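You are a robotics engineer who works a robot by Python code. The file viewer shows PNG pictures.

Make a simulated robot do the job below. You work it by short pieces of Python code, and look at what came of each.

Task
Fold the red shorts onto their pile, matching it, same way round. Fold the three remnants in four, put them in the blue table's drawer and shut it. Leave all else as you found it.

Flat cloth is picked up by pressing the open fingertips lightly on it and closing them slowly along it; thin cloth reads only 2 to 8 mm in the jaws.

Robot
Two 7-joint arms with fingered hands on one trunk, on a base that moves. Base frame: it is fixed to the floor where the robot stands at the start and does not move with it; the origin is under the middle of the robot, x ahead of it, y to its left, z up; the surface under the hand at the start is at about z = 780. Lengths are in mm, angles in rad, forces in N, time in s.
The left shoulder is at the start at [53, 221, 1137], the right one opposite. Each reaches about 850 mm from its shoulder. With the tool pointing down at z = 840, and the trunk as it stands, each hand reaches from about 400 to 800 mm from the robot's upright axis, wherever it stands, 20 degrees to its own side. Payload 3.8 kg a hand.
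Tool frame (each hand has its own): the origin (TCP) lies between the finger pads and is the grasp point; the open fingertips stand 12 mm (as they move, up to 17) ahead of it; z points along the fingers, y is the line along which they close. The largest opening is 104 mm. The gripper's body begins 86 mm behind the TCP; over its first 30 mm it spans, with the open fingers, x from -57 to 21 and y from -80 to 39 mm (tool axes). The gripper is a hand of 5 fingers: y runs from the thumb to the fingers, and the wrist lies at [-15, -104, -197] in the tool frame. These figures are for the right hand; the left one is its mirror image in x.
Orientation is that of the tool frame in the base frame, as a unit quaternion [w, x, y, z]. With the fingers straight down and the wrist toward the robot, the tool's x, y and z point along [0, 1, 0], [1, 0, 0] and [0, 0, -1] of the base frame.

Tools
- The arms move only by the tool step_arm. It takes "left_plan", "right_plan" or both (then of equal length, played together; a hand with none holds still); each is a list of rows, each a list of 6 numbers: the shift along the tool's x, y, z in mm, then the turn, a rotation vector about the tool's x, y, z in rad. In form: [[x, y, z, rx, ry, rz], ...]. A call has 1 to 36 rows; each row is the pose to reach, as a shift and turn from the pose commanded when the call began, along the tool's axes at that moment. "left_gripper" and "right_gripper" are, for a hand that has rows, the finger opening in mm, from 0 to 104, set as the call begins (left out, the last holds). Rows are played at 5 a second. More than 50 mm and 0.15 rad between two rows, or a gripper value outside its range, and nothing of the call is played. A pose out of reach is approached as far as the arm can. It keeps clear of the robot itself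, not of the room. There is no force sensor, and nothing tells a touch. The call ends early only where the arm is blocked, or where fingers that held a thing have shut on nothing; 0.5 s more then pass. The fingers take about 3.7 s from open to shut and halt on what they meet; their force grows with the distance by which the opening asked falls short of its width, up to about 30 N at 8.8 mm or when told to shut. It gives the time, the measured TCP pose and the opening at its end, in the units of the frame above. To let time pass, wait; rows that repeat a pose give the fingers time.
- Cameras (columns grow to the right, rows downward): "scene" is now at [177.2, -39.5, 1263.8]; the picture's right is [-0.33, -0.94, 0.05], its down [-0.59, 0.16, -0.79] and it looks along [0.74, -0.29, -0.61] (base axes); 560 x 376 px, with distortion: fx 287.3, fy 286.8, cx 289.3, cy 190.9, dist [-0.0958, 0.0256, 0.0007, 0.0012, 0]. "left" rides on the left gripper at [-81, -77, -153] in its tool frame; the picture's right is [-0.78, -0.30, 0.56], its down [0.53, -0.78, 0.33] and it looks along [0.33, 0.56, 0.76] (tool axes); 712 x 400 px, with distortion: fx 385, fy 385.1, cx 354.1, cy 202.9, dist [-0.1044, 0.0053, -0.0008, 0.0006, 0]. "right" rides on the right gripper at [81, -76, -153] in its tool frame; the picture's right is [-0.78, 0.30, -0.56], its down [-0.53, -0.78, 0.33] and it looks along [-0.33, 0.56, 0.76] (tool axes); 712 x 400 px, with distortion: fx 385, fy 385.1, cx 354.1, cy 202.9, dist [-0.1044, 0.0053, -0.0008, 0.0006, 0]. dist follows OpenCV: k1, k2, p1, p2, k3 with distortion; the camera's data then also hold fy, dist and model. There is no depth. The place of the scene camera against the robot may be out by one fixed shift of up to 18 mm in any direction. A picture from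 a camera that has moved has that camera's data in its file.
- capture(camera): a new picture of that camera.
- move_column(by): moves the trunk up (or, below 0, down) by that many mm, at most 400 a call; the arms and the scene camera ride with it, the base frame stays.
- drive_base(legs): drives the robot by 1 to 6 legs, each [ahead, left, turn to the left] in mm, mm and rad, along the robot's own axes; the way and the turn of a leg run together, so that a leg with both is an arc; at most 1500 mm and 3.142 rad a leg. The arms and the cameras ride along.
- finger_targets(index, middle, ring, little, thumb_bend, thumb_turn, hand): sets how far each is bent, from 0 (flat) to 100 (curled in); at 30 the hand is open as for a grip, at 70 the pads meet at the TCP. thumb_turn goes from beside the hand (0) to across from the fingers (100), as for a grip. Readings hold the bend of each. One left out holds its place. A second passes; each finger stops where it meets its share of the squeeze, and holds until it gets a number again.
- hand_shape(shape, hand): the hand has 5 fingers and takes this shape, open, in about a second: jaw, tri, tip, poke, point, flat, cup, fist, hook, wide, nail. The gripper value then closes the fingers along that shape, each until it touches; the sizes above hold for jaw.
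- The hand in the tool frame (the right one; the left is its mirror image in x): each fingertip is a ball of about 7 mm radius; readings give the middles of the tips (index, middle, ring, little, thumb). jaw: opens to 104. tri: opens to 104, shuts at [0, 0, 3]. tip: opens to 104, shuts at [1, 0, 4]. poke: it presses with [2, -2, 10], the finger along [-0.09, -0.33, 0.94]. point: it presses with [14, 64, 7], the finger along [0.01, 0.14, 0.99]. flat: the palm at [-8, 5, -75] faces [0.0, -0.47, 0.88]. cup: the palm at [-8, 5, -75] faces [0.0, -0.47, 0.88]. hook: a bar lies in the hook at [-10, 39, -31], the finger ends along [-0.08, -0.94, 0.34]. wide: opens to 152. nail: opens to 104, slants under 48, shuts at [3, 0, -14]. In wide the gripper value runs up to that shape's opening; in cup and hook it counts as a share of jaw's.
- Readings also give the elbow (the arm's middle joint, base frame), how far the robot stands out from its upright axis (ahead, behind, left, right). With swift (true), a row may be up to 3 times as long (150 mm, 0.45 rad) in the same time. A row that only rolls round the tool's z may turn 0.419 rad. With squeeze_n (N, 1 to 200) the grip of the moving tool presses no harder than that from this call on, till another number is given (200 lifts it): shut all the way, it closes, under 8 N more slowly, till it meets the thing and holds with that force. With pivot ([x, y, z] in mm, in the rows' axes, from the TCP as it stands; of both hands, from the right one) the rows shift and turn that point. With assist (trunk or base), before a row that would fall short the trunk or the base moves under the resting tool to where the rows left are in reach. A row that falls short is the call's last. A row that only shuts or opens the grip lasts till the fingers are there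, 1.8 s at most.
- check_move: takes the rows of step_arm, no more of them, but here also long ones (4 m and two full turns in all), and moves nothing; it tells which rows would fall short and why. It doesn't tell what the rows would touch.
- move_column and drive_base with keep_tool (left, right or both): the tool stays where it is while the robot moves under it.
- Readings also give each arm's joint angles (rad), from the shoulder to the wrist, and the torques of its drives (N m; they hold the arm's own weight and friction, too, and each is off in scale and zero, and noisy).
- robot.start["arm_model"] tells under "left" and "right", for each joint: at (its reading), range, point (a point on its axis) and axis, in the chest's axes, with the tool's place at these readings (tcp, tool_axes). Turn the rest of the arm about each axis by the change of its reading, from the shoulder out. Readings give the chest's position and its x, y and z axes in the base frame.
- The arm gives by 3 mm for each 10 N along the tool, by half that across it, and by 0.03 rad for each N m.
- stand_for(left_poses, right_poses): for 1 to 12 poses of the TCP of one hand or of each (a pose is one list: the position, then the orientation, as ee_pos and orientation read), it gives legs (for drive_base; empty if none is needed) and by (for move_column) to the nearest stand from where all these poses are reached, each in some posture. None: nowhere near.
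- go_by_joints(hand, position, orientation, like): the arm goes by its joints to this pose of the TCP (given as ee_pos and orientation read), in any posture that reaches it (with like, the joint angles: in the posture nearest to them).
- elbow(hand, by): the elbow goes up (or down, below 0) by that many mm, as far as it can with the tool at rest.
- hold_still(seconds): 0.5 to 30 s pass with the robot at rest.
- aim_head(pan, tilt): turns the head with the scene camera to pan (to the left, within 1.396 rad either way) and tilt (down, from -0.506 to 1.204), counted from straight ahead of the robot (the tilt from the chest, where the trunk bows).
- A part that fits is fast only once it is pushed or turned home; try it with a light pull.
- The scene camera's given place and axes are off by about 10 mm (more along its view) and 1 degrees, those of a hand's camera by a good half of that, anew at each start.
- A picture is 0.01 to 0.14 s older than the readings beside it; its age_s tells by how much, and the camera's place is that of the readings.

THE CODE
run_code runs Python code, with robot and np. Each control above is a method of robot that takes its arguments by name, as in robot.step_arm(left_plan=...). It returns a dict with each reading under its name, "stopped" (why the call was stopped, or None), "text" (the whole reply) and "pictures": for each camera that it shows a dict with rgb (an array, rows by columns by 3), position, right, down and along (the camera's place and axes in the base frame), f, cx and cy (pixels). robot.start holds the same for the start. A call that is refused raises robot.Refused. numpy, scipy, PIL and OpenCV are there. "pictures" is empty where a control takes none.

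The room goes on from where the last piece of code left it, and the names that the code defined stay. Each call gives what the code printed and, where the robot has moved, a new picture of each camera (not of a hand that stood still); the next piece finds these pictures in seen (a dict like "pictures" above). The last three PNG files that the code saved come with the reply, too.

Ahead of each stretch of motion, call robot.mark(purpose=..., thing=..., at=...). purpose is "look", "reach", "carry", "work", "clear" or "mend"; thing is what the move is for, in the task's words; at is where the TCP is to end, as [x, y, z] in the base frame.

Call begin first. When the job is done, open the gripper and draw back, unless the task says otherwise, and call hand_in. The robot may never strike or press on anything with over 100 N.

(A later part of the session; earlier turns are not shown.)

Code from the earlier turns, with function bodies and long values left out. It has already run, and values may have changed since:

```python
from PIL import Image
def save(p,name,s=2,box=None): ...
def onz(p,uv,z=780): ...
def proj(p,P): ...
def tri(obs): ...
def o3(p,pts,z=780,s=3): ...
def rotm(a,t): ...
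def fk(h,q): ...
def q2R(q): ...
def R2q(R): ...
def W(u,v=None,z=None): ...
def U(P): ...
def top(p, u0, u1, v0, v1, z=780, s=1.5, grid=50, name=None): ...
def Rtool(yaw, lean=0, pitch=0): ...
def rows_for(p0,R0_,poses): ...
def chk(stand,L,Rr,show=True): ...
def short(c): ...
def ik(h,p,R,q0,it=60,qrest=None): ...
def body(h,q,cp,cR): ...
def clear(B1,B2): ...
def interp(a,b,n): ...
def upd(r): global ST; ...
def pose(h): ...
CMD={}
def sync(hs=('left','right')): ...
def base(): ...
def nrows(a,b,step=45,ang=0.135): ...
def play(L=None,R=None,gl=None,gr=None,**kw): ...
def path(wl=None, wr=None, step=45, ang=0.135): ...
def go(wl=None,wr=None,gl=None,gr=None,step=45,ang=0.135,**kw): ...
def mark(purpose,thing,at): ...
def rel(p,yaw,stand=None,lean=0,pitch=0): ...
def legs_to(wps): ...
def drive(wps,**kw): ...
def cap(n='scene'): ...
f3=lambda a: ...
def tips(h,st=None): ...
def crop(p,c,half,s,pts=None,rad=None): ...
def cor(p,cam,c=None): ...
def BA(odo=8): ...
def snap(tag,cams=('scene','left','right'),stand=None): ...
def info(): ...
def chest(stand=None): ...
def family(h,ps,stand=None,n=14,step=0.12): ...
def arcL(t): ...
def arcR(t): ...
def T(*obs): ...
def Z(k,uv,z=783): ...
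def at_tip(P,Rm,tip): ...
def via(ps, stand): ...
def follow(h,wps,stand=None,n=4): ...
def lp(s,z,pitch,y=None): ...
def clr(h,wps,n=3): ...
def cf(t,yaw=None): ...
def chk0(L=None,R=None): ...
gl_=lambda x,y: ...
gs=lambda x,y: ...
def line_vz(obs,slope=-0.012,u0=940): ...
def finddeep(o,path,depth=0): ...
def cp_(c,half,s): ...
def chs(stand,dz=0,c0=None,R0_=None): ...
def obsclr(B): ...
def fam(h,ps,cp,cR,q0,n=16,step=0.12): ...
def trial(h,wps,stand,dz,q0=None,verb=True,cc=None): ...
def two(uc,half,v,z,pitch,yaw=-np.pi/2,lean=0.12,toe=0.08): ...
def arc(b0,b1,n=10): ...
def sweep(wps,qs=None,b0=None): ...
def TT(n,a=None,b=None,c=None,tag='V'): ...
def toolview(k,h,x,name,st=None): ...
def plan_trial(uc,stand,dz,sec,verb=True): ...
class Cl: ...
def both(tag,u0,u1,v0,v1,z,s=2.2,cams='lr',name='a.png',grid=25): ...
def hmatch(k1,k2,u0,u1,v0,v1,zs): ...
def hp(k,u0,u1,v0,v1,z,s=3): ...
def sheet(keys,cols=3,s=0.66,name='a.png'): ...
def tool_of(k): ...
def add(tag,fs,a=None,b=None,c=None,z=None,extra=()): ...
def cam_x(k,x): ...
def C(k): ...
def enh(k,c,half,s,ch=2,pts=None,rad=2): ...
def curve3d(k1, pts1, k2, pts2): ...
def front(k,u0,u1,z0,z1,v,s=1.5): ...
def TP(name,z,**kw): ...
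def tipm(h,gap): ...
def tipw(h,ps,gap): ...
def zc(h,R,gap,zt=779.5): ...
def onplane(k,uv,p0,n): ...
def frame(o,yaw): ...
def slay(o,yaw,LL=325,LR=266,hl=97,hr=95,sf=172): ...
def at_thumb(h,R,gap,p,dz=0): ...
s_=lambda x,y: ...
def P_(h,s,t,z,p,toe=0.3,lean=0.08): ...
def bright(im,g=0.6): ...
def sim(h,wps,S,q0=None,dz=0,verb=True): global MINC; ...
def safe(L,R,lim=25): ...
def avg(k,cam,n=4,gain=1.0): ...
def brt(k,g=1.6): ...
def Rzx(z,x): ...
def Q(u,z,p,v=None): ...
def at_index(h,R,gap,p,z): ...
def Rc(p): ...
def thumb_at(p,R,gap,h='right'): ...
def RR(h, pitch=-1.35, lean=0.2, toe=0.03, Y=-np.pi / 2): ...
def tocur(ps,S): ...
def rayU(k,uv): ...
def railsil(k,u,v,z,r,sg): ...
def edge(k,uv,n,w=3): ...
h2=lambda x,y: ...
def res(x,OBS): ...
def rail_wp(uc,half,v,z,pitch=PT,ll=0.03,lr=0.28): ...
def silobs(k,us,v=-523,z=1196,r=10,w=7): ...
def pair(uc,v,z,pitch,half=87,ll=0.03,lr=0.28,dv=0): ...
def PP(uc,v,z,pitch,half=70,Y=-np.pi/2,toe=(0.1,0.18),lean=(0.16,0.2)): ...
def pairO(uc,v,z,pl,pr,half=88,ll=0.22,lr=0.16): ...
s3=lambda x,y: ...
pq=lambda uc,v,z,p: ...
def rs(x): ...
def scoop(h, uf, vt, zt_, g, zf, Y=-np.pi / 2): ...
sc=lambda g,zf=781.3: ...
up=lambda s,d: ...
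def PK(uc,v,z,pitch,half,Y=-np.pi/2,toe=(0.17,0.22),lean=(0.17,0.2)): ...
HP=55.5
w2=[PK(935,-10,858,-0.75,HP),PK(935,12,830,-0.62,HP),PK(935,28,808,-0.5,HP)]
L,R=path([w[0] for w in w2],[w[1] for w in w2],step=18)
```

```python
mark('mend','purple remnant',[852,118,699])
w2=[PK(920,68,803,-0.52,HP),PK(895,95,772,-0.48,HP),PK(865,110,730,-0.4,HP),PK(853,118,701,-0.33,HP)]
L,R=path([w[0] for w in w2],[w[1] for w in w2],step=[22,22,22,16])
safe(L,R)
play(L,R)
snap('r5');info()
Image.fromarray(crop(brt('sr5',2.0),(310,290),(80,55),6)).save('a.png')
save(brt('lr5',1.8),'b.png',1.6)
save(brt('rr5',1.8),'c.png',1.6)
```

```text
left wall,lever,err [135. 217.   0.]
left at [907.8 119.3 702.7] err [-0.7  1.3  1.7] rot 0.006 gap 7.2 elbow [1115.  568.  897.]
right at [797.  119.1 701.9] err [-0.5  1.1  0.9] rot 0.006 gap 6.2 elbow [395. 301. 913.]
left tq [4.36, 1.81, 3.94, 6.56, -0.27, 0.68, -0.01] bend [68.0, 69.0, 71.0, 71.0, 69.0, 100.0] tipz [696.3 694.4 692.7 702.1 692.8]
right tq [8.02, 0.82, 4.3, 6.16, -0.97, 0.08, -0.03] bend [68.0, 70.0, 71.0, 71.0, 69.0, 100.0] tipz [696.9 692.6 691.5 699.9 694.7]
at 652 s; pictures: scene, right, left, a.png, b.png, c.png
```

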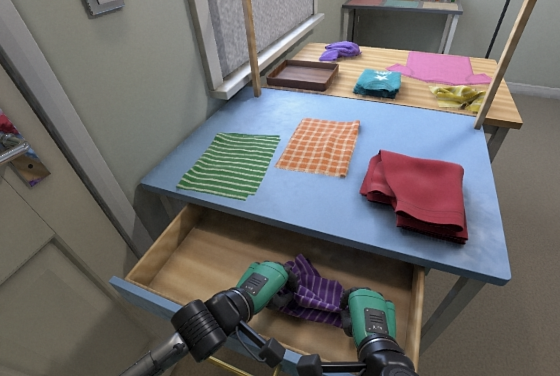

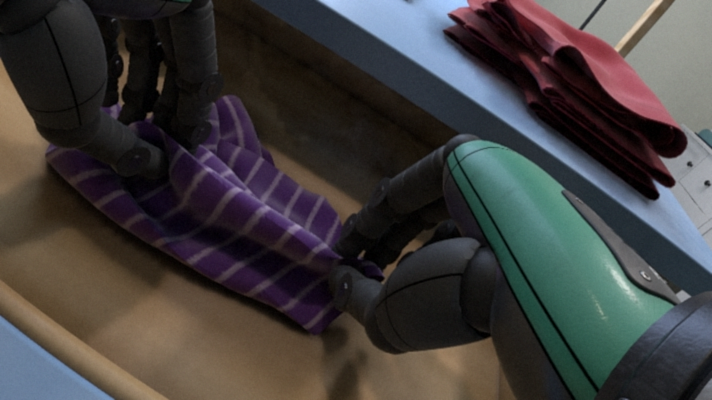

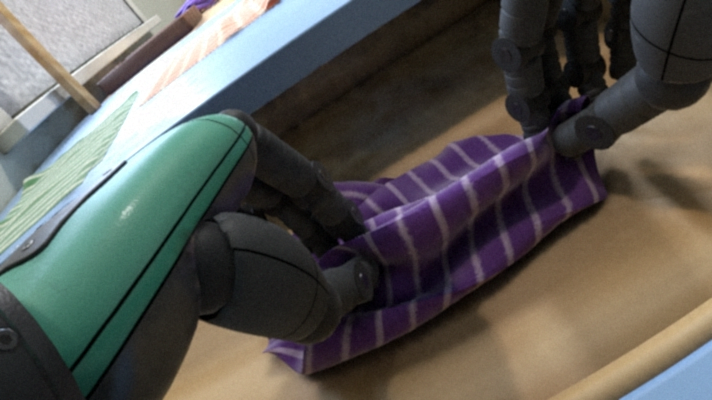

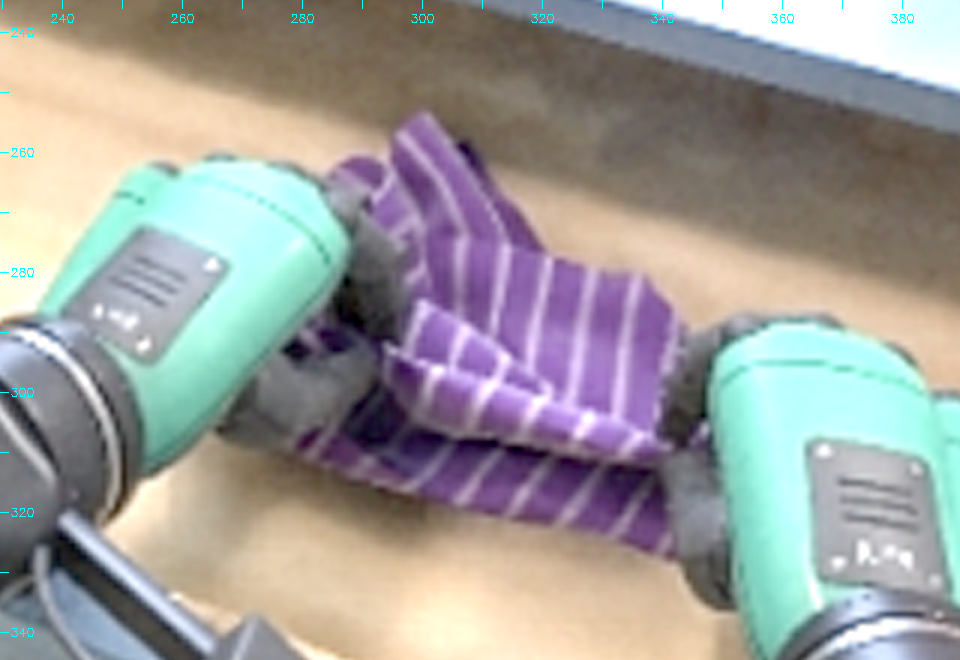

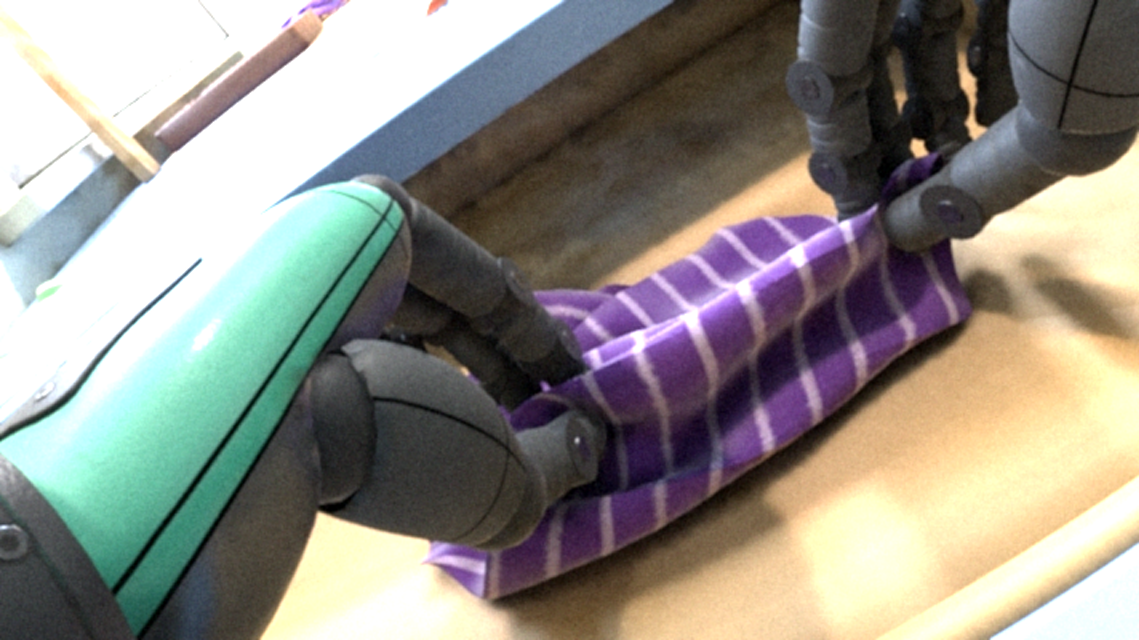

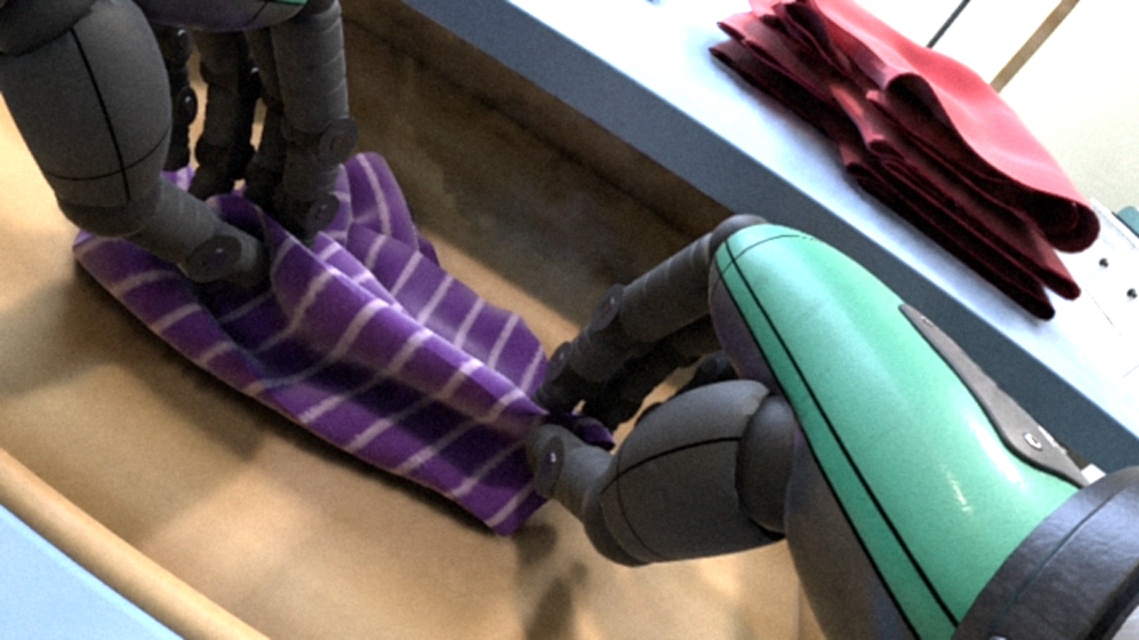

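```python
def seqA(u0,u1,half=66):
    return [PP(u0,60,790,-0.85,half),PP(u0,0,777,-0.85,half),PP(u0,12,784,-0.85,half),PP((u0+u1)/2,110,900,-0.6,half),PP(u1,190,930,-0.3,half),PP(u1,185,900,-0.3,half),PP(u1,15,800,-0.3,half),PP(u1,70,760,-0.4,half),PP(u1,120,699,-0.33,half)]
for S in [None,(800,600,-1.45),(840,620,-1.5)]:
    print('stand',S)
    s=seqA(950,1070)
    sim('left',[w[0] for w in s],S);sim('right',[w[1] for w in s],S)
print('press');sim('left',[(np.array([960,-120,850.]),Rtool(-1.57,-0.1,-0.2)),(np.array([960,-215,788.]),Rtool(-1.57,-0.1,-0.2))],None)
Image.fromarray(top(brt('sr5',1.3),800,1320,-460,40,s=1.8)).save('a.png')
```

```text
stand None
  l [1016.   60.  790.] e 0 elb [1085.  598.  891.] wall 221 lever 261 axis 280 low 774 [-0.31  0.47 -0.04  2.02 -0.07  0.    0.63]
  l [1016.    0.  777.] e 0 elb [1087.  538.  874.] wall 219 lever 268 axis 274 low 761 [-0.08  0.46 -0.15  1.82 -0.07 -0.01  0.63]
  l [1016.   12.  784.] e 0 elb [1089.  551.  878.] wall 217 lever 265 axis 276 low 768 [-0.12  0.47 -0.13  1.87 -0.06 -0.02  0.64]
  l [1076.  110.  900.] e 0 elb [1213.  619. 1042.] wall 93 lever 147 axis 346 low 900 [-0.82  1.04  0.57  2.39  0.39 -0.3   0.85]
  l [1136.  190.  930.] e 0 elb [1189.  673. 1076.] wall 117 lever 106 axis 371 low 927 [-1.1   0.89  1.16  2.42  1.5  -0.67 -0.02]
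  l [1136.  185.  900.] e 0 elb [1194.  667. 1077.] wall 112 lever 97 axis 373 low 896 [-1.11  0.92  1.06  2.39  1.43 -0.58 -0.03]
  l [1136.   15.  800.] e 0 elb [1253.  430. 1144.] wall 53 lever 77 axis 447 low 797 [-1.12  1.84  0.67  1.79 -0.   -0.1   1.79]
  l [1136.   70.  760.] e 0 elb [1257.  460. 1131.] wall 49 lever 87 axis 433 low 758 [-1.12  1.74  0.48  1.87 -1.12 -0.31  2.78]
  l [1136.  120.  699.] e 2 elb [1250.  419. 1140.] wall 56 lever 91 axis 407 low 698 [-1.12  1.91  0.2   1.84 -1.22 -0.54  2.97]
  r [884.  60. 790.] e 0 elb [496. 287. 888.] wall 424 lever 406 axis 204 low 774 [ 0.67  0.27 -1.49  1.71 -0.97 -1.36  1.83]
  r [884.  -0. 777.] e 0 elb [505. 269. 898.] wall 424 lever 410 axis 253 low 761 [ 0.74  0.24 -1.44  1.54 -0.92 -1.23  1.91]
  r [884.  12. 784.] e 0 elb [502. 272. 897.] wall 424 lever 408 axis 244 low 768 [ 0.73  0.26 -1.45  1.59 -0.93 -1.26  1.88]
  r [944. 110. 900.] e 0 elb [562. 274. 897.] wall 369 lever 321 axis 193 low 825 [ 0.74  0.05 -1.35  1.95 -0.6  -1.59  1.38]
  r [1004.  190.  930.] e 0 elb [652. 300. 910.] wall 311 lever 271 axis 165 low 838 [ 0.71 -0.28 -1.29  1.86 -0.41 -1.82  1.22]
  r [1004.  185.  900.] e 0 elb [638. 303. 902.] wall 311 lever 266 axis 167 low 830 [ 0.68 -0.23 -1.32  1.83 -0.42 -1.75  1.27]
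  r [1004.   15.  800.] e 0 elb [620. 266. 918.] wall 311 lever 271 axis 209 low 796 [ 0.8  -0.15 -1.13  1.34 -0.28 -1.21  1.3 ]
  r [1004.   70.  760.] e 0 elb [608. 297. 893.] wall 311 lever 286 axis 187 low 757 [ 0.67 -0.12 -1.28  1.39 -0.52 -1.23  1.49]
  r [1004.  120.  699.] e 0 elb [607. 322. 880.] wall 311 lever 309 axis 166 low 695 [ 0.58 -0.12 -1.35  1.33 -0.56 -1.2   1.58]
stand (800, 600, -1.45)
  l [1016.   60.  790.] e 0 elb [1105.  600.  857.] wall 201 lever 261 axis 233 low 774 [-0.02  0.31 -0.21  1.84 -0.15 -0.12  0.58]
  l [1016.    0.  777.] e 0 elb [1099.  540.  856.] wall 207 lever 268 axis 233 low 761 [ 0.2   0.27 -0.27  1.59 -0.14 -0.08  0.58]
  l [1016.   12.  784.] e 0 elb [1102.  552.  856.] wall 204 lever 265 axis 234 low 768 [ 0.15  0.29 -0.26  1.66 -0.14 -0.1   0.58]
  l [1076.  110.  900.] e 0 elb [1254.  604.  959.] wall 52 lever 147 axis 368 low 887 [-0.04  0.93 -0.08  2.26  0.34 -0.59  0.75]
  l [1136.  190.  930.] e 0 elb [1291.  655. 1049.] wall 15 lever 106 axis 373 low 927 [-0.6   1.16  0.67  2.38  1.06 -0.76  0.46]
  l [1136.  185.  900.] e 0 elb [1293.  652. 1051.] wall 13 lever 97 axis 377 low 896 [-0.6   1.18  0.57  2.34  0.98 -0.68  0.49]
  l [1136.   15.  800.] e 0 elb [1263.  405. 1171.] wall 43 lever 75 axis 431 low 797 [-1.12  2.25  0.58  1.6  -0.43 -0.2   2.54]
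  l [1136.   70.  760.] e 0 elb [1268.  411. 1167.] wall 38 lever 73 axis 433 low 758 [-1.12  2.24  0.37  1.75 -0.81 -0.53  2.89]
  l [1136.  120.  699.] e 32 elb [1251.  389. 1171.] wall 55 lever 82 axis 426 low 725 [-1.12  2.35  0.21  1.78 -0.81 -0.67  2.97]
  r [884.  60. 790.] e 0 elb [510. 350. 910.] wall 424 lever 406 axis 274 low 774 [ 0.74  0.43 -1.4   1.69 -0.89 -1.17  1.9 ]
  r [884.  -0. 777.] e 0 elb [530. 332. 918.] wall 424 lever 410 axis 308 low 761 [ 0.81  0.36 -1.37  1.47 -0.87 -1.04  1.99]
  r [884.  12. 784.] e 0 elb [524. 335. 917.] wall 424 lever 408 axis 308 low 768 [ 0.8   0.38 -1.37  1.53 -0.87 -1.07  1.96]
  r [944. 110. 900.] e 0 elb [554. 319. 925.] wall 369 lever 321 axis 253 low 853 [ 0.86  0.28 -1.27  1.99 -0.39 -1.44  1.43]
  r [1004.  190.  930.] e 0 elb [638. 319. 930.] wall 311 lever 271 axis 233 low 858 [ 0.89 -0.01 -1.2   1.96 -0.13 -1.74  1.27]
  r [1004.  185.  900.] e 0 elb [628. 325. 922.] wall 311 lever 266 axis 234 low 850 [ 0.86  0.03 -1.23  1.93 -0.16 -1.66  1.3 ]
  r [1004.   15.  800.] e 0 elb [633. 305. 944.] wall 311 lever 271 axis 267 low 796 [ 0.96  0.01 -1.14  1.3  -0.06 -1.07  1.28]
  r [1004.   70.  760.] e 0 elb [619. 336. 911.] wall 311 lever 286 axis 248 low 757 [ 0.81  0.06 -1.25  1.41 -0.34 -1.1   1.48]
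  r [1004.  120.  699.] e 0 elb [617. 361. 893.] wall 311 lever 309 axis 229 low 695 [ 0.71  0.05 -1.31  1.38 -0.39 -1.09  1.55]
stand (840, 620, -1.5)
  l [1016.   60.  790.] e 0 elb [1112.  599.  849.] wall 194 lever 261 axis 200 low 774 [-0.    0.19 -0.2   1.82 -0.26 -0.14  0.58]
  l [1016.    0.  777.] e 0 elb [1105.  539.  850.] wall 201 lever 268 axis 205 low 761 [ 0.2   0.16 -0.22  1.57 -0.25 -0.1   0.58]
  l [1016.   12.  784.] e 0 elb [1109.  551.  849.] wall 197 lever 265 axis 205 low 768 [ 0.16  0.17 -0.22  1.64 -0.25 -0.12  0.58]
  l [1076.  110.  900.] e 0 elb [1262.  594.  923.] wall 44 lever 147 axis 351 low 851 [ 0.02  0.77 -0.12  2.27  0.25 -0.71  0.69]
  l [1136.  190.  930.] e 0 elb [1323.  637. 1016.] wall -17 lever 106 axis 361 low 926 [-0.37  1.08  0.46  2.42  0.9  -0.9   0.56]
  l [1136.  185.  900.] e 0 elb [1321.  638. 1012.] wall -15 lever 97 axis 365 low 896 [-0.36  1.08  0.36  2.38  0.82 -0.82  0.57]
  l [1136.   15.  800.] e 0 elb [1272.  488.  955.] wall 34 lever 84 axis 380 low 797 [ 0.56  0.82 -0.51  1.63  0.76 -0.68  0.36]
  l [1136.   70.  760.] e 0 elb [1278.  553.  940.] wall 28 lever 121 axis 371 low 758 [ 0.23  0.86 -0.38  1.78  0.53 -0.47  0.51]
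  l [1136.  120.  699.] e 0 elb [1276.  584.  937.] wall 30 lever 155 axis 366 low 696 [ 0.07  0.86 -0.37  1.77  0.48 -0.4   0.52]
  r [884.  60. 790.] e 0 elb [522. 383. 918.] wall 424 lever 405 axis 293 low 774 [ 0.76  0.48 -1.38  1.69 -0.88 -1.07  1.93]
  r [884.  -0. 777.] e 0 elb [547. 363. 925.] wall 424 lever 410 axis 318 low 761 [ 0.84  0.4  -1.35  1.45 -0.88 -0.93  2.02]
  r [884.  12. 784.] e 0 elb [540. 366. 924.] wall 424 lever 408 axis 321 low 768 [ 0.82  0.42 -1.35  1.52 -0.87 -0.96  1.99]
  r [944. 110. 900.] e 0 elb [554. 346. 938.] wall 369 lever 321 axis 266 low 866 [ 0.91  0.38 -1.27  2.01 -0.32 -1.35  1.44]
  r [1004.  190.  930.] e 0 elb [632. 332. 942.] wall 311 lever 271 axis 239 low 870 [ 0.95  0.11 -1.2   2.03 -0.02 -1.68  1.29]
  r [1004.  185.  900.] e 0 elb [623. 339. 934.] wall 311 lever 266 axis 244 low 862 [ 0.92  0.14 -1.24  1.99 -0.05 -1.61  1.32]
  r [1004.   15.  800.] e 0 elb [643. 323. 953.] wall 311 lever 271 axis 284 low 796 [ 1.    0.07 -1.18  1.3   0.03 -1.01  1.26]
  r [1004.   70.  760.] e 0 elb [626. 355. 918.] wall 311 lever 286 axis 268 low 757 [ 0.85  0.12 -1.27  1.44 -0.27 -1.04  1.46]
  r [1004.  120.  699.] e 0 elb [624. 380. 899.] wall 311 lever 309 axis 251 low 695 [ 0.75  0.13 -1.33  1.43 -0.33 -1.03  1.53]
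press
  l [ 960. -120.  850.] e 0 elb [1087.  324.  930.] wall 219 lever 188 axis 325 low 846 [ 0.78  0.4  -0.5   1.55  0.41 -1.1   0.42]
  l [ 960. -215.  788.] e 0 elb [1026.  254.  978.] wall 280 lever 234 axis 317 low 784 [ 1.06  0.16 -0.56  0.8   0.46 -0.74  0.22]
at 652 s; pictures: a.png
```

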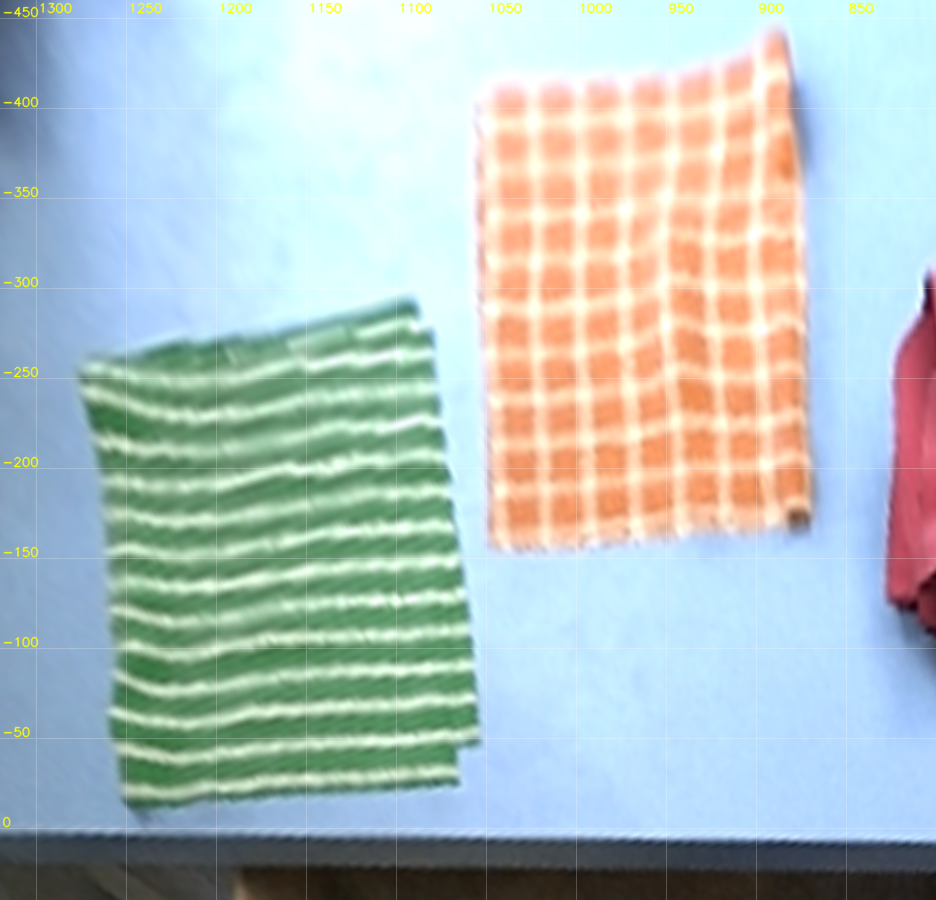

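```python
def seqA(u0,u1,half=66,ph=-0.7):
    return [PP(u0,70,800,-0.8,half),PP(u0,0,777,-0.85,half),PP(u0,12,784,-0.85,half),PP((u0+u1)/2,100,900,-0.8,half),PP(u1,185,935,ph,half),PP(u1,185,900,ph,half),PP(u1,15,800,-0.5,half),PP(u1,70,760,-0.5,half),PP(u1,120,699,-0.33,half)]
import io,contextlib,re
def ev(S,s,q0l=None):
    out=[]
    for h,i in(('left',0),('right',1)):
        f=io.StringIO()
        with contextlib.redirect_stdout(f): q=sim(h,[w[i] for w in s],S,q0=q0l if h=='left' else None)
        t=f.getvalue()
        ax=min(int(x) for x in re.findall(r'axis (-?\d+)',t));ez=max(float(x.split()[-1]) for x in re.findall(r'elb \[([^\]]*)\]',t))
        out.append((np.round(MINC).tolist(),ax,ez))
    return out
for S in [(760,640,-1.45),(760,690,-1.45),(800,690,-1.45),(800,690,-1.57),(780,680,-1.3),(740,660,-1.25),(820,720,-1.45),(780,720,-1.3)]:
    print(S,ev(S,seqA(950,1055)))
```

```text
(760, 640, -1.45) [([68.0, 117.0, 0.0], 271, 1029.0), ([322.0, 283.0, 0.0], 224, 957.0)]
(760, 690, -1.45) [([58.0, 121.0, 0.0], 281, 1019.0), ([322.0, 283.0, 0.0], 228, 987.0)]
(800, 690, -1.45) [([36.0, 122.0, 0.0], 252, 981.0), ([322.0, 283.0, 0.0], 254, 971.0)]
(800, 690, -1.57) [([42.0, 117.0, 0.0], 255, 991.0), ([322.0, 283.0, 0.0], 225, 988.0)]
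(780, 680, -1.3) [([49.0, 123.0, 0.0], 259, 999.0), ([322.0, 283.0, 0.0], 266, 958.0)]
(740, 660, -1.25) [([72.0, 122.0, 0.0], 283, 1086.0), ([322.0, 283.0, 0.0], 258, 954.0)]
(820, 720, -1.45) [([29.0, 123.0, 0.0], 246, 975.0), ([322.0, 283.0, 0.0], 267, 982.0)]
(780, 720, -1.3) [([52.0, 123.0, 0.0], 270, 1014.0), ([322.0, 283.0, 0.0], 277, 976.0)]
at 652 s; pictures: none, as the robot has not moved
```

```python
mark('clear','purple remnant',[852,122,790])
w2=[PK(853,126,702,-0.25,HP),PK(853,128,715,-0.2,HP),PK(853,120,790,-0.25,HP+4)]
L,R=path([w[0] for w in w2],[w[1] for w in w2],step=[3,7,30])
safe(L,R);play(L,R,gl=30,gr=30)
snap('r6');save(brt('sr6',1.5),'a.png',2)
Rp=Rtool(-1.53,-0.08,-0.2)
print(tipw('left',(np.array([958,-208,790.]),Rp),12))
```

```text
left wall,lever,err [155. 254.   0.]
left at [912.  121.5 792.1] err [-0.5  1.5  2.1] rot 0.005 gap 31.7 elbow [1150.  541.  915.]
right at [792.7 121.8 791.1] err [-0.8  1.8  1.1] rot 0.005 gap 30.1 elbow [384. 274. 939.]
[[ 952.96 -222.34  788.72]
 [ 969.64 -221.54  787.97]
 [ 986.36 -220.61  790.36]
 [1001.58 -218.92  802.02]
 [ 957.05 -195.35  784.59]]
at 654 s; pictures: scene, right, left, a.png
```

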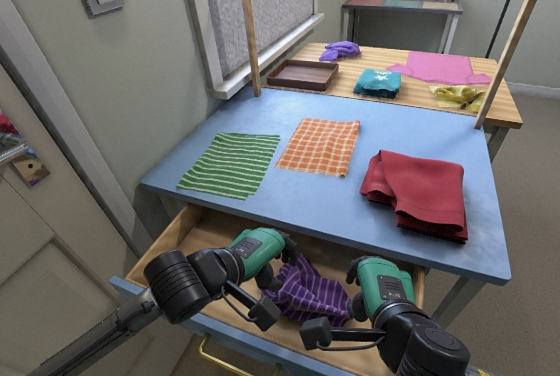

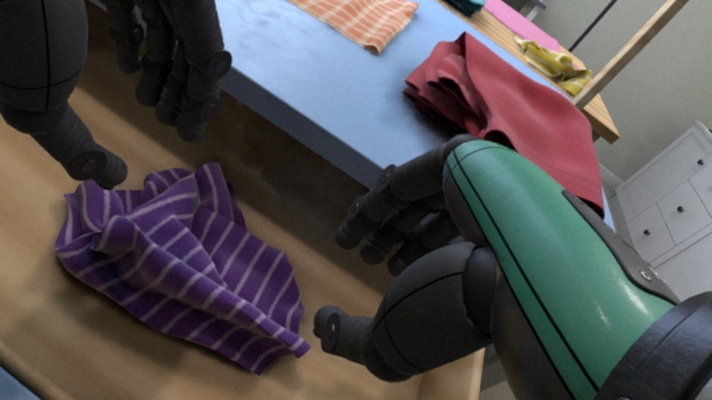

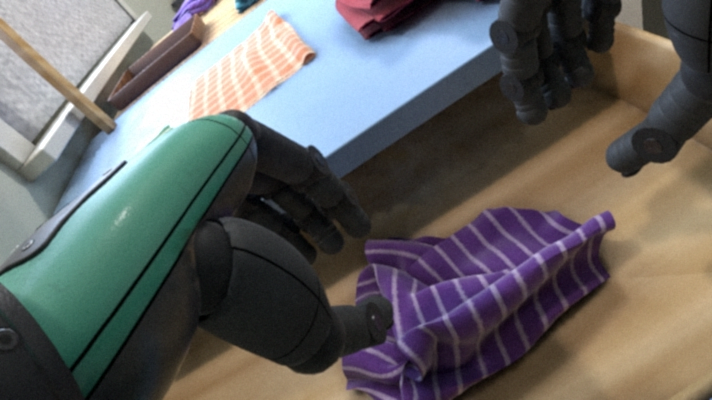

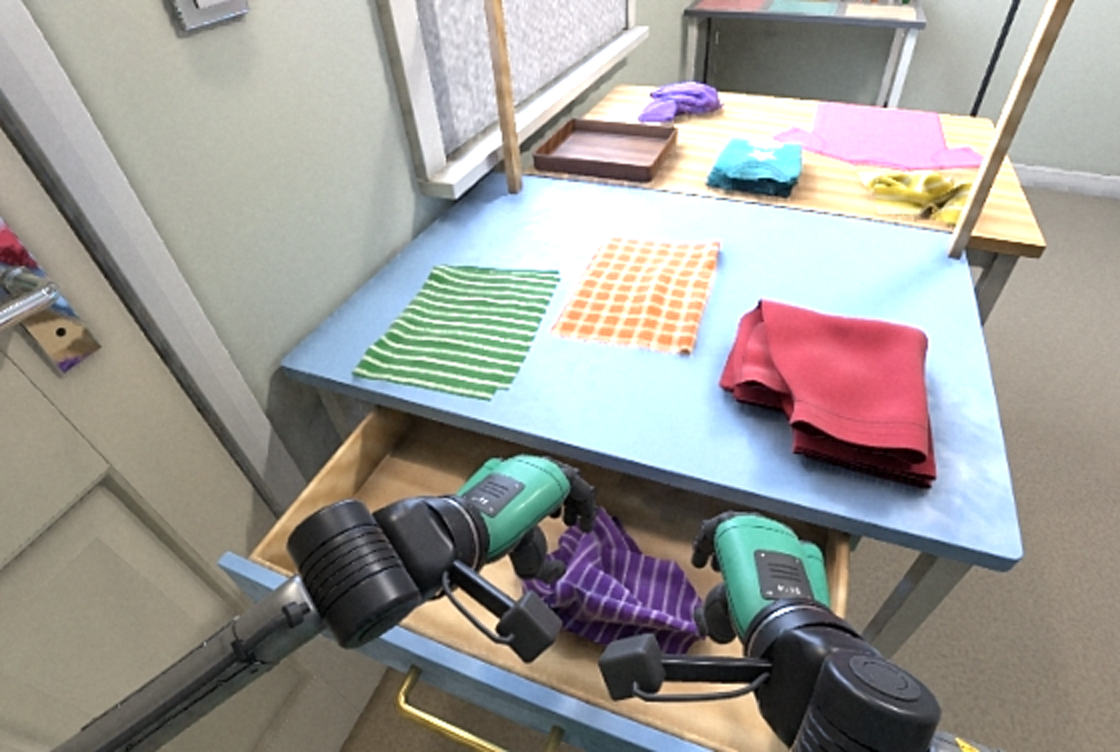

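```python
mark('reach','orange remnant',[953,-208,790])
wl=[(np.array([935,40,835.]),Rtool(-1.6,-0.12,-0.25)),(np.array([953,-190,820.]),Rp),(np.array([953,-208,800.]),Rp),(np.array([953,-208,790.]),Rp)]
L,_=path(wl,None,step=[45,45,20,5]);safe(L,None)
play(L,None,gl=4)
info();snap('r7',('scene','left'));save(brt('sr7',1.3),'a.png',2);save(brt('lr7',1.3),'b.png',1.6)
```

```text
left wall,lever,err [163. 205.   0.]
left at [ 952.1 -207.   792.4] err [-0.9  1.   2.4] rot 0.002 gap 3.8 elbow [1023.  262.  965.]
left tq [17.48, -1.09, 3.49, 5.67, -0.1, 0.75, -0.03] bend [68.0, 69.0, 68.0, 68.0, 68.0, 100.0] tipz [783.8 783.7 784.2 796.7 781.3]
right tq [8.82, 1.33, 4.93, 5.4, -0.97, 0.34, 0.05] bend [58.0, 58.0, 59.0, 59.0, 58.0, 100.0] tipz [787.5 784.4 784.6 792.9 776.4]
at 657 s; pictures: scene, left, a.png, b.png
```

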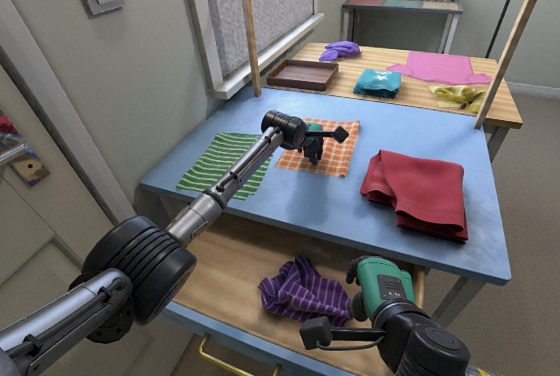

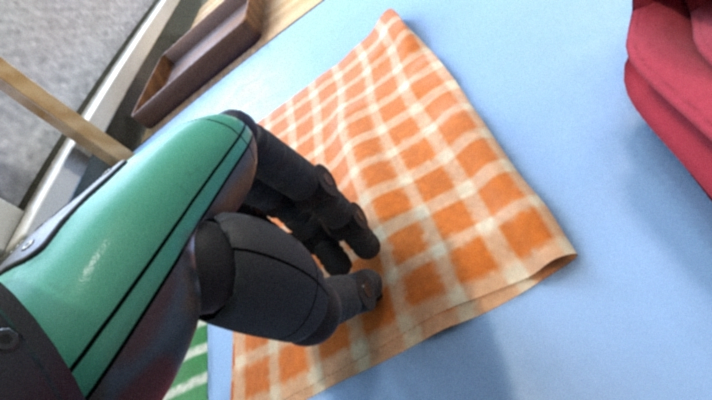

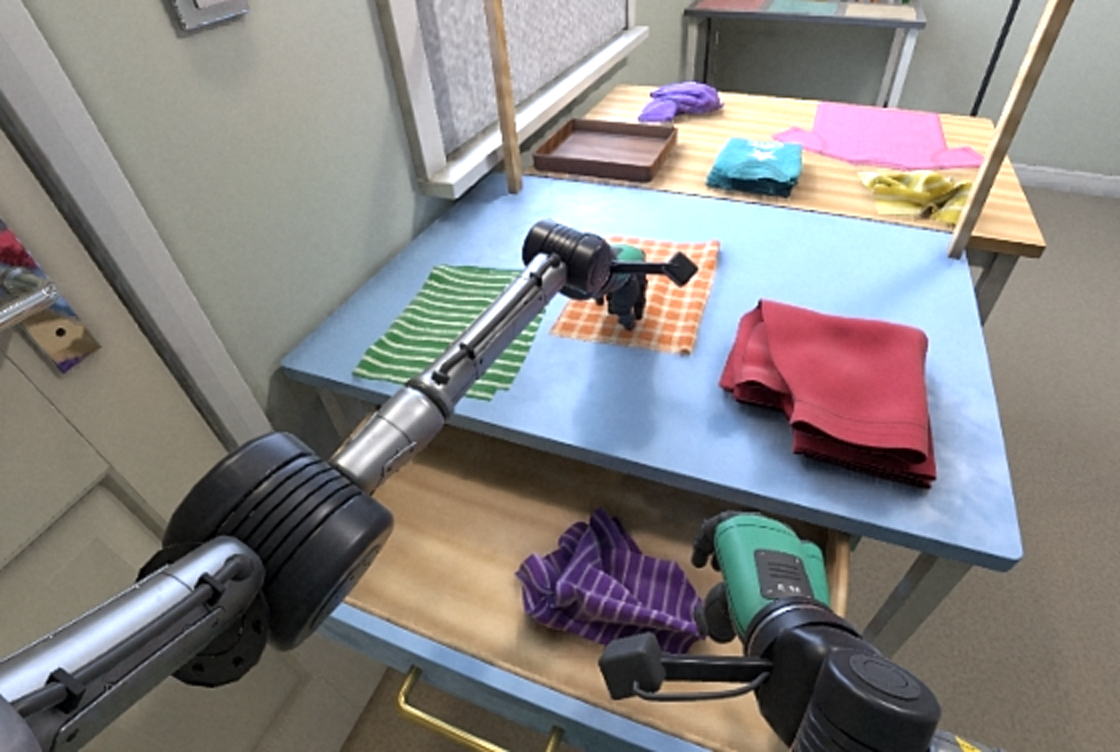

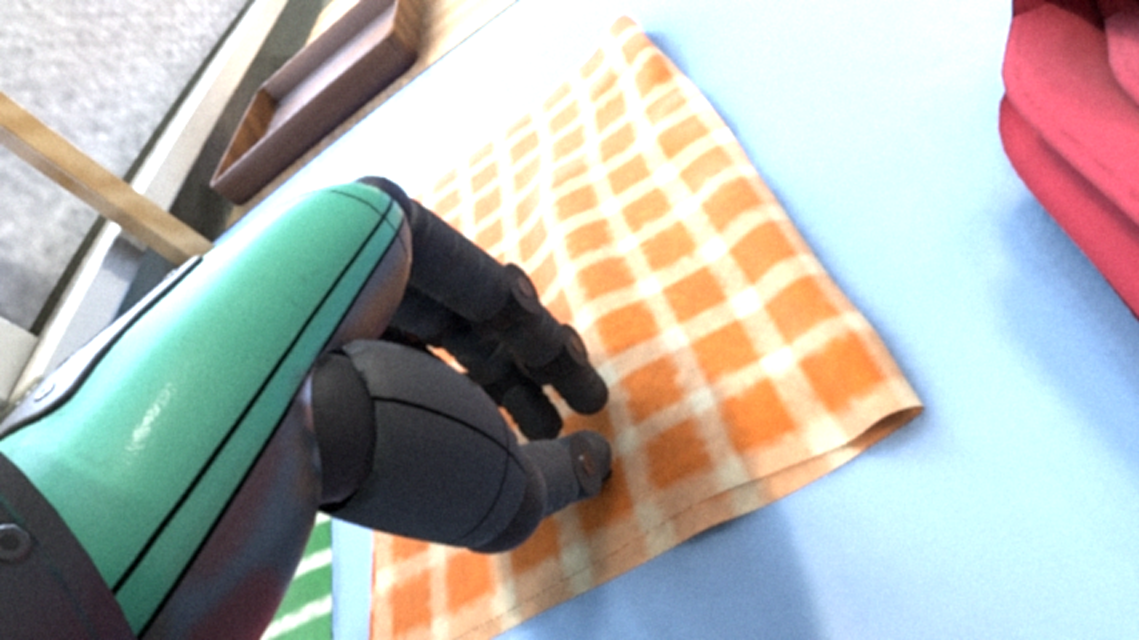

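```python
mark('work','orange remnant',[950,-18,787])
play([(np.array([953,-208,787.]),Rp),(np.array([953,-208,785.5]),Rp)],None);info()
```

```text
left at [ 952.1 -207.   791.3] err [-0.9  1.   5.8] rot 0.004 gap 4.8 elbow [1023.  262.  965.]
left tq [14.42, -0.17, 2.64, 4.55, -0.24, 0.3, -0.04] bend [68.0, 69.0, 68.0, 68.0, 68.0, 100.0] tipz [782.8 782.5 783.  795.5 780.5]
right tq [8.64, 0.84, 4.99, 5.56, -0.96, 0.3, 0.01] bend [58.0, 58.0, 59.0, 59.0, 58.0, 100.0] tipz [787.3 784.3 784.5 792.8 776.1]
at 658 s; pictures: scene
```

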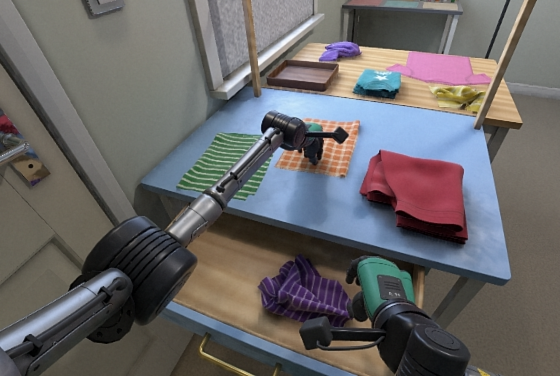

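```python
Rp2=Rtool(-1.58,-0.08,-0.2)
L,_=path([(np.array([942,-168,787.5]),Rp2)],None,step=12);play(L,None);info()
snap('r8',('scene','left'));Image.fromarray(top(brt('sr8',1.2),800,1150,-460,40,s=1.8)).save('a.png');save(brt('lr8',1.2),'b.png',1.4)
```

```text
left at [ 940.8 -166.8  792.3] err [-1.2  1.2  4.8] rot 0.004 gap 3.8 elbow [1047.  295.  937.]
left tq [13.36, -0.08, 3.82, 4.85, -0.03, 0.2, -0.05] bend [68.0, 69.0, 68.0, 68.0, 69.0, 100.0] tipz [783.7 783.6 784.1 796.6 781.1]
right tq [9.19, 0.8, 4.95, 5.45, -0.97, 0.29, 0.01] bend [58.0, 58.0, 59.0, 59.0, 58.0, 100.0] tipz [787.1 784.  784.2 792.5 776. ]
at 659 s; pictures: scene, left, a.png, b.png
```

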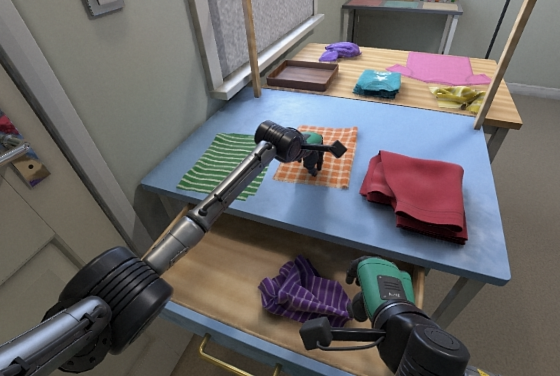

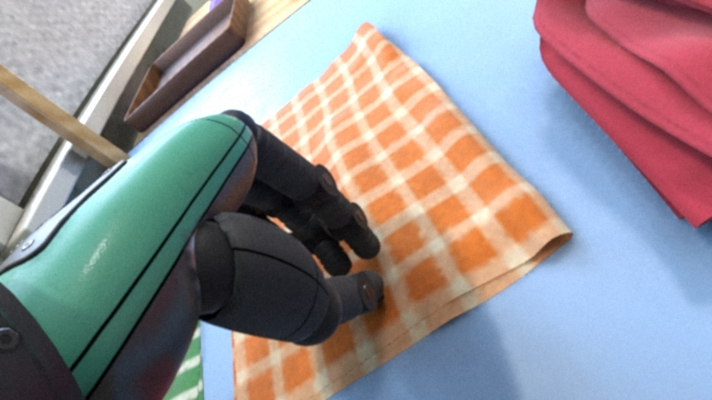

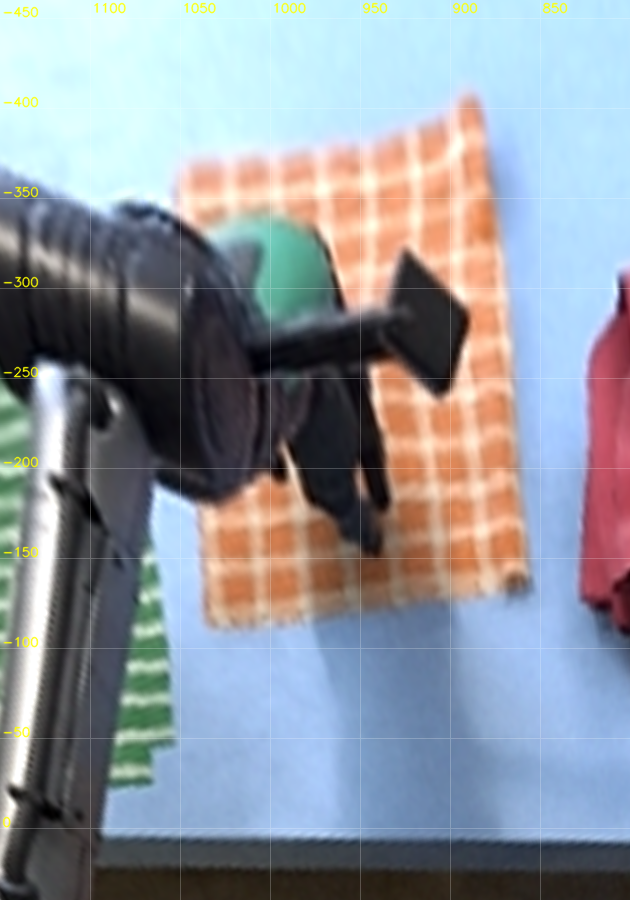

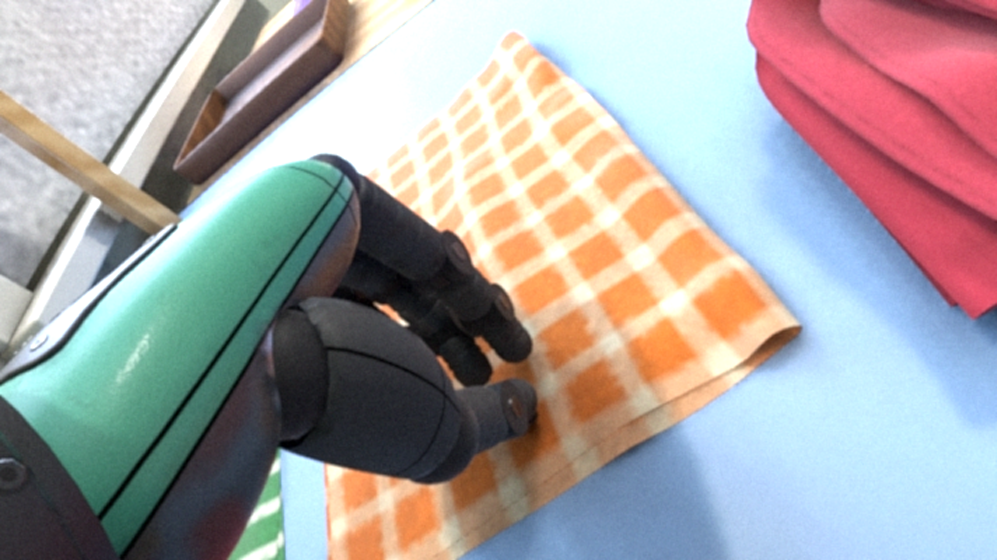

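```python
cmdL=CMD['left'];b0=base()
r=drive([(b0[0]+3,b0[1]+140,b0[2])]);print(r['stopped']);info();print(pose('left')[0],pose('right')[0])
snap('r9');Image.fromarray(top(brt('sr9',1.2),800,1300,-320,80,s=1.8)).save('a.png');save(brt('lr9',1.2),'b.png',1.4);save(brt('rr9',1.2),'c.png',1.4)
```

```text
base [744.05 655.84  -1.45] stands out [750.0, 340.0, 350.0, 440.0]
None
left tq [13.48, 0.17, 3.66, 4.85, -0.25, 0.38, 0.01] bend [68.0, 69.0, 68.0, 68.0, 68.0, 100.0] tipz [783.4 783.2 783.8 796.3 780.8]
right tq [9.09, 1.23, 4.75, 5.49, -0.93, 0.36, 0.02] bend [58.0, 58.0, 59.0, 59.0, 58.0, 100.0] tipz [787.3 784.2 784.4 792.6 776.2]
[946.23 -28.16 792.  ] [797.29 258.82 791.4 ]
at 661 s; pictures: scene, right, left, a.png, b.png, c.png
```

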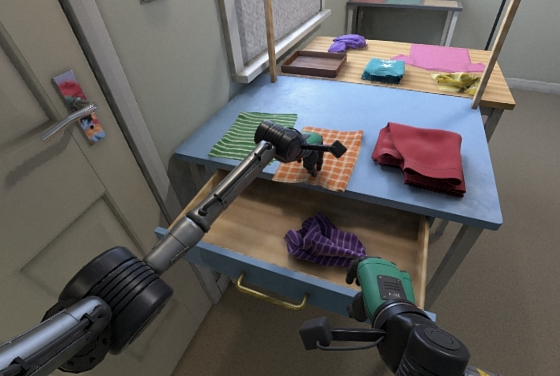

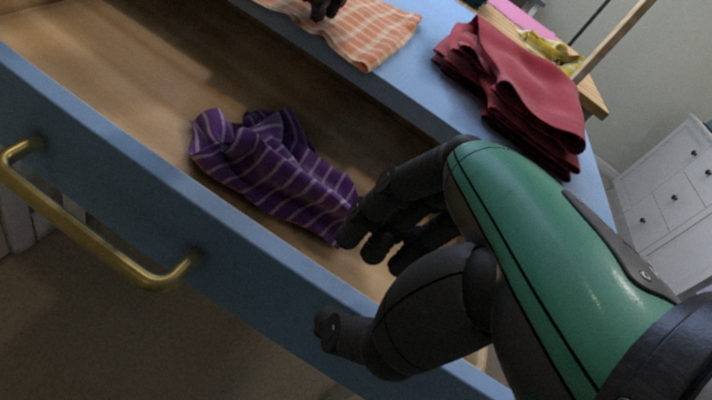

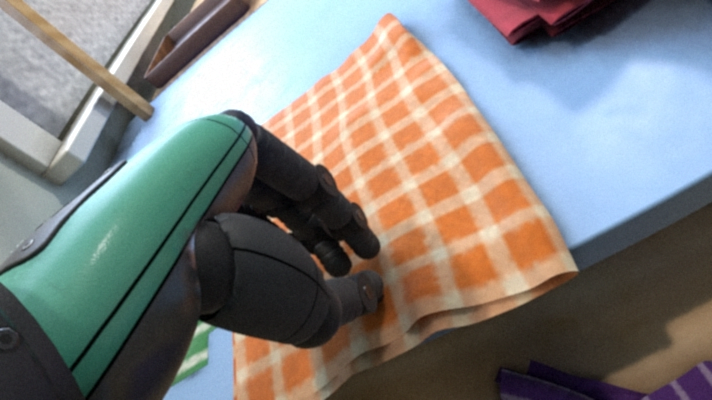

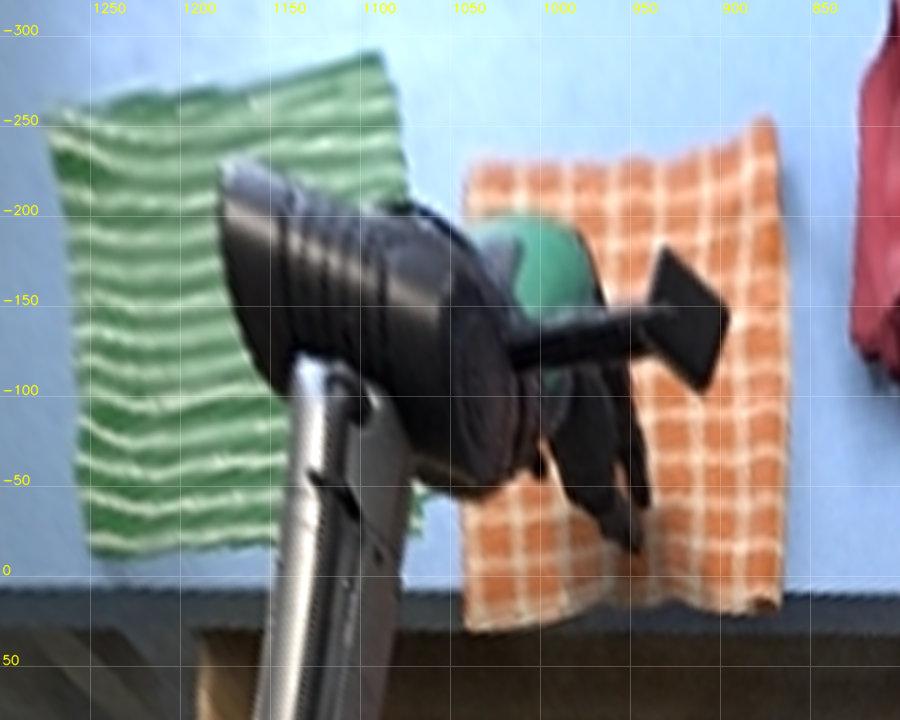

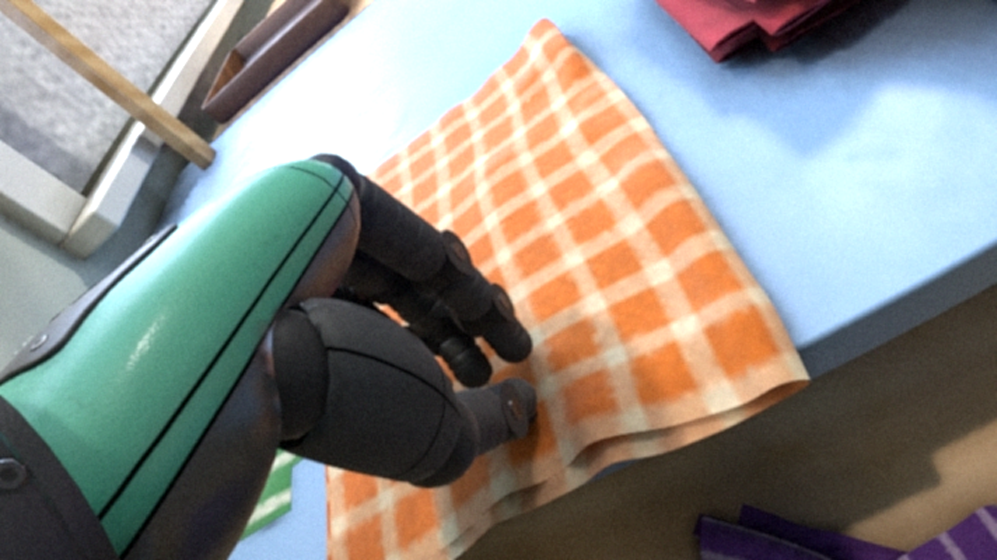

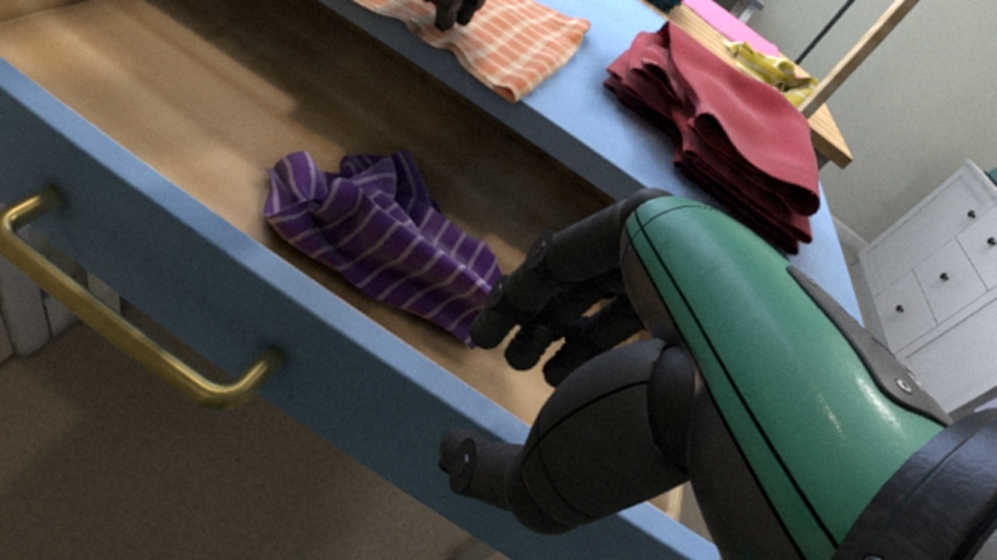

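```python
print('edge L',Z('lr9',(600,236),779.5),Z('lr9',(700,180),779.5))
print('edge R',Z('rr9',(400,92),779.5),Z('rr9',(450,133),779.5),Z('rr9',(255,0),779.5))
print('edge S',Z('sr9',(400,204),779.5),Z('sr9',(240,169),779.5))
print('right corner',T(('lr9',(578,272)),('rr9',(368,72)),('sr9',(344,190))))
Image.fromarray(crop(brt('sr9',1.2),(312,175),(60,30),8)).save('a.png')
Image.fromarray(crop(brt('rr9',1.2),(340,60),(120,60),4)).save('b.png')
Image.fromarray(crop(brt('lr9',1.0),(580,260),(120,70),4)).save('c.png')
```

```text
edge L [[852.    7.6 779.5]] [[811.2   7.6 779.5]]
edge R [[830.5  14.9 779.5]] [[767.5  27.9 779.5]] [[1001.    22.   779.5]]
edge S [[740.7  17.1 779.5]] [[1133.8   15.5  779.5]]
right corner (array([866.8,  15.2, 780. ]), [1.3, 2.0, 2.5])
at 661 s; pictures: a.png, b.png, c.png
```

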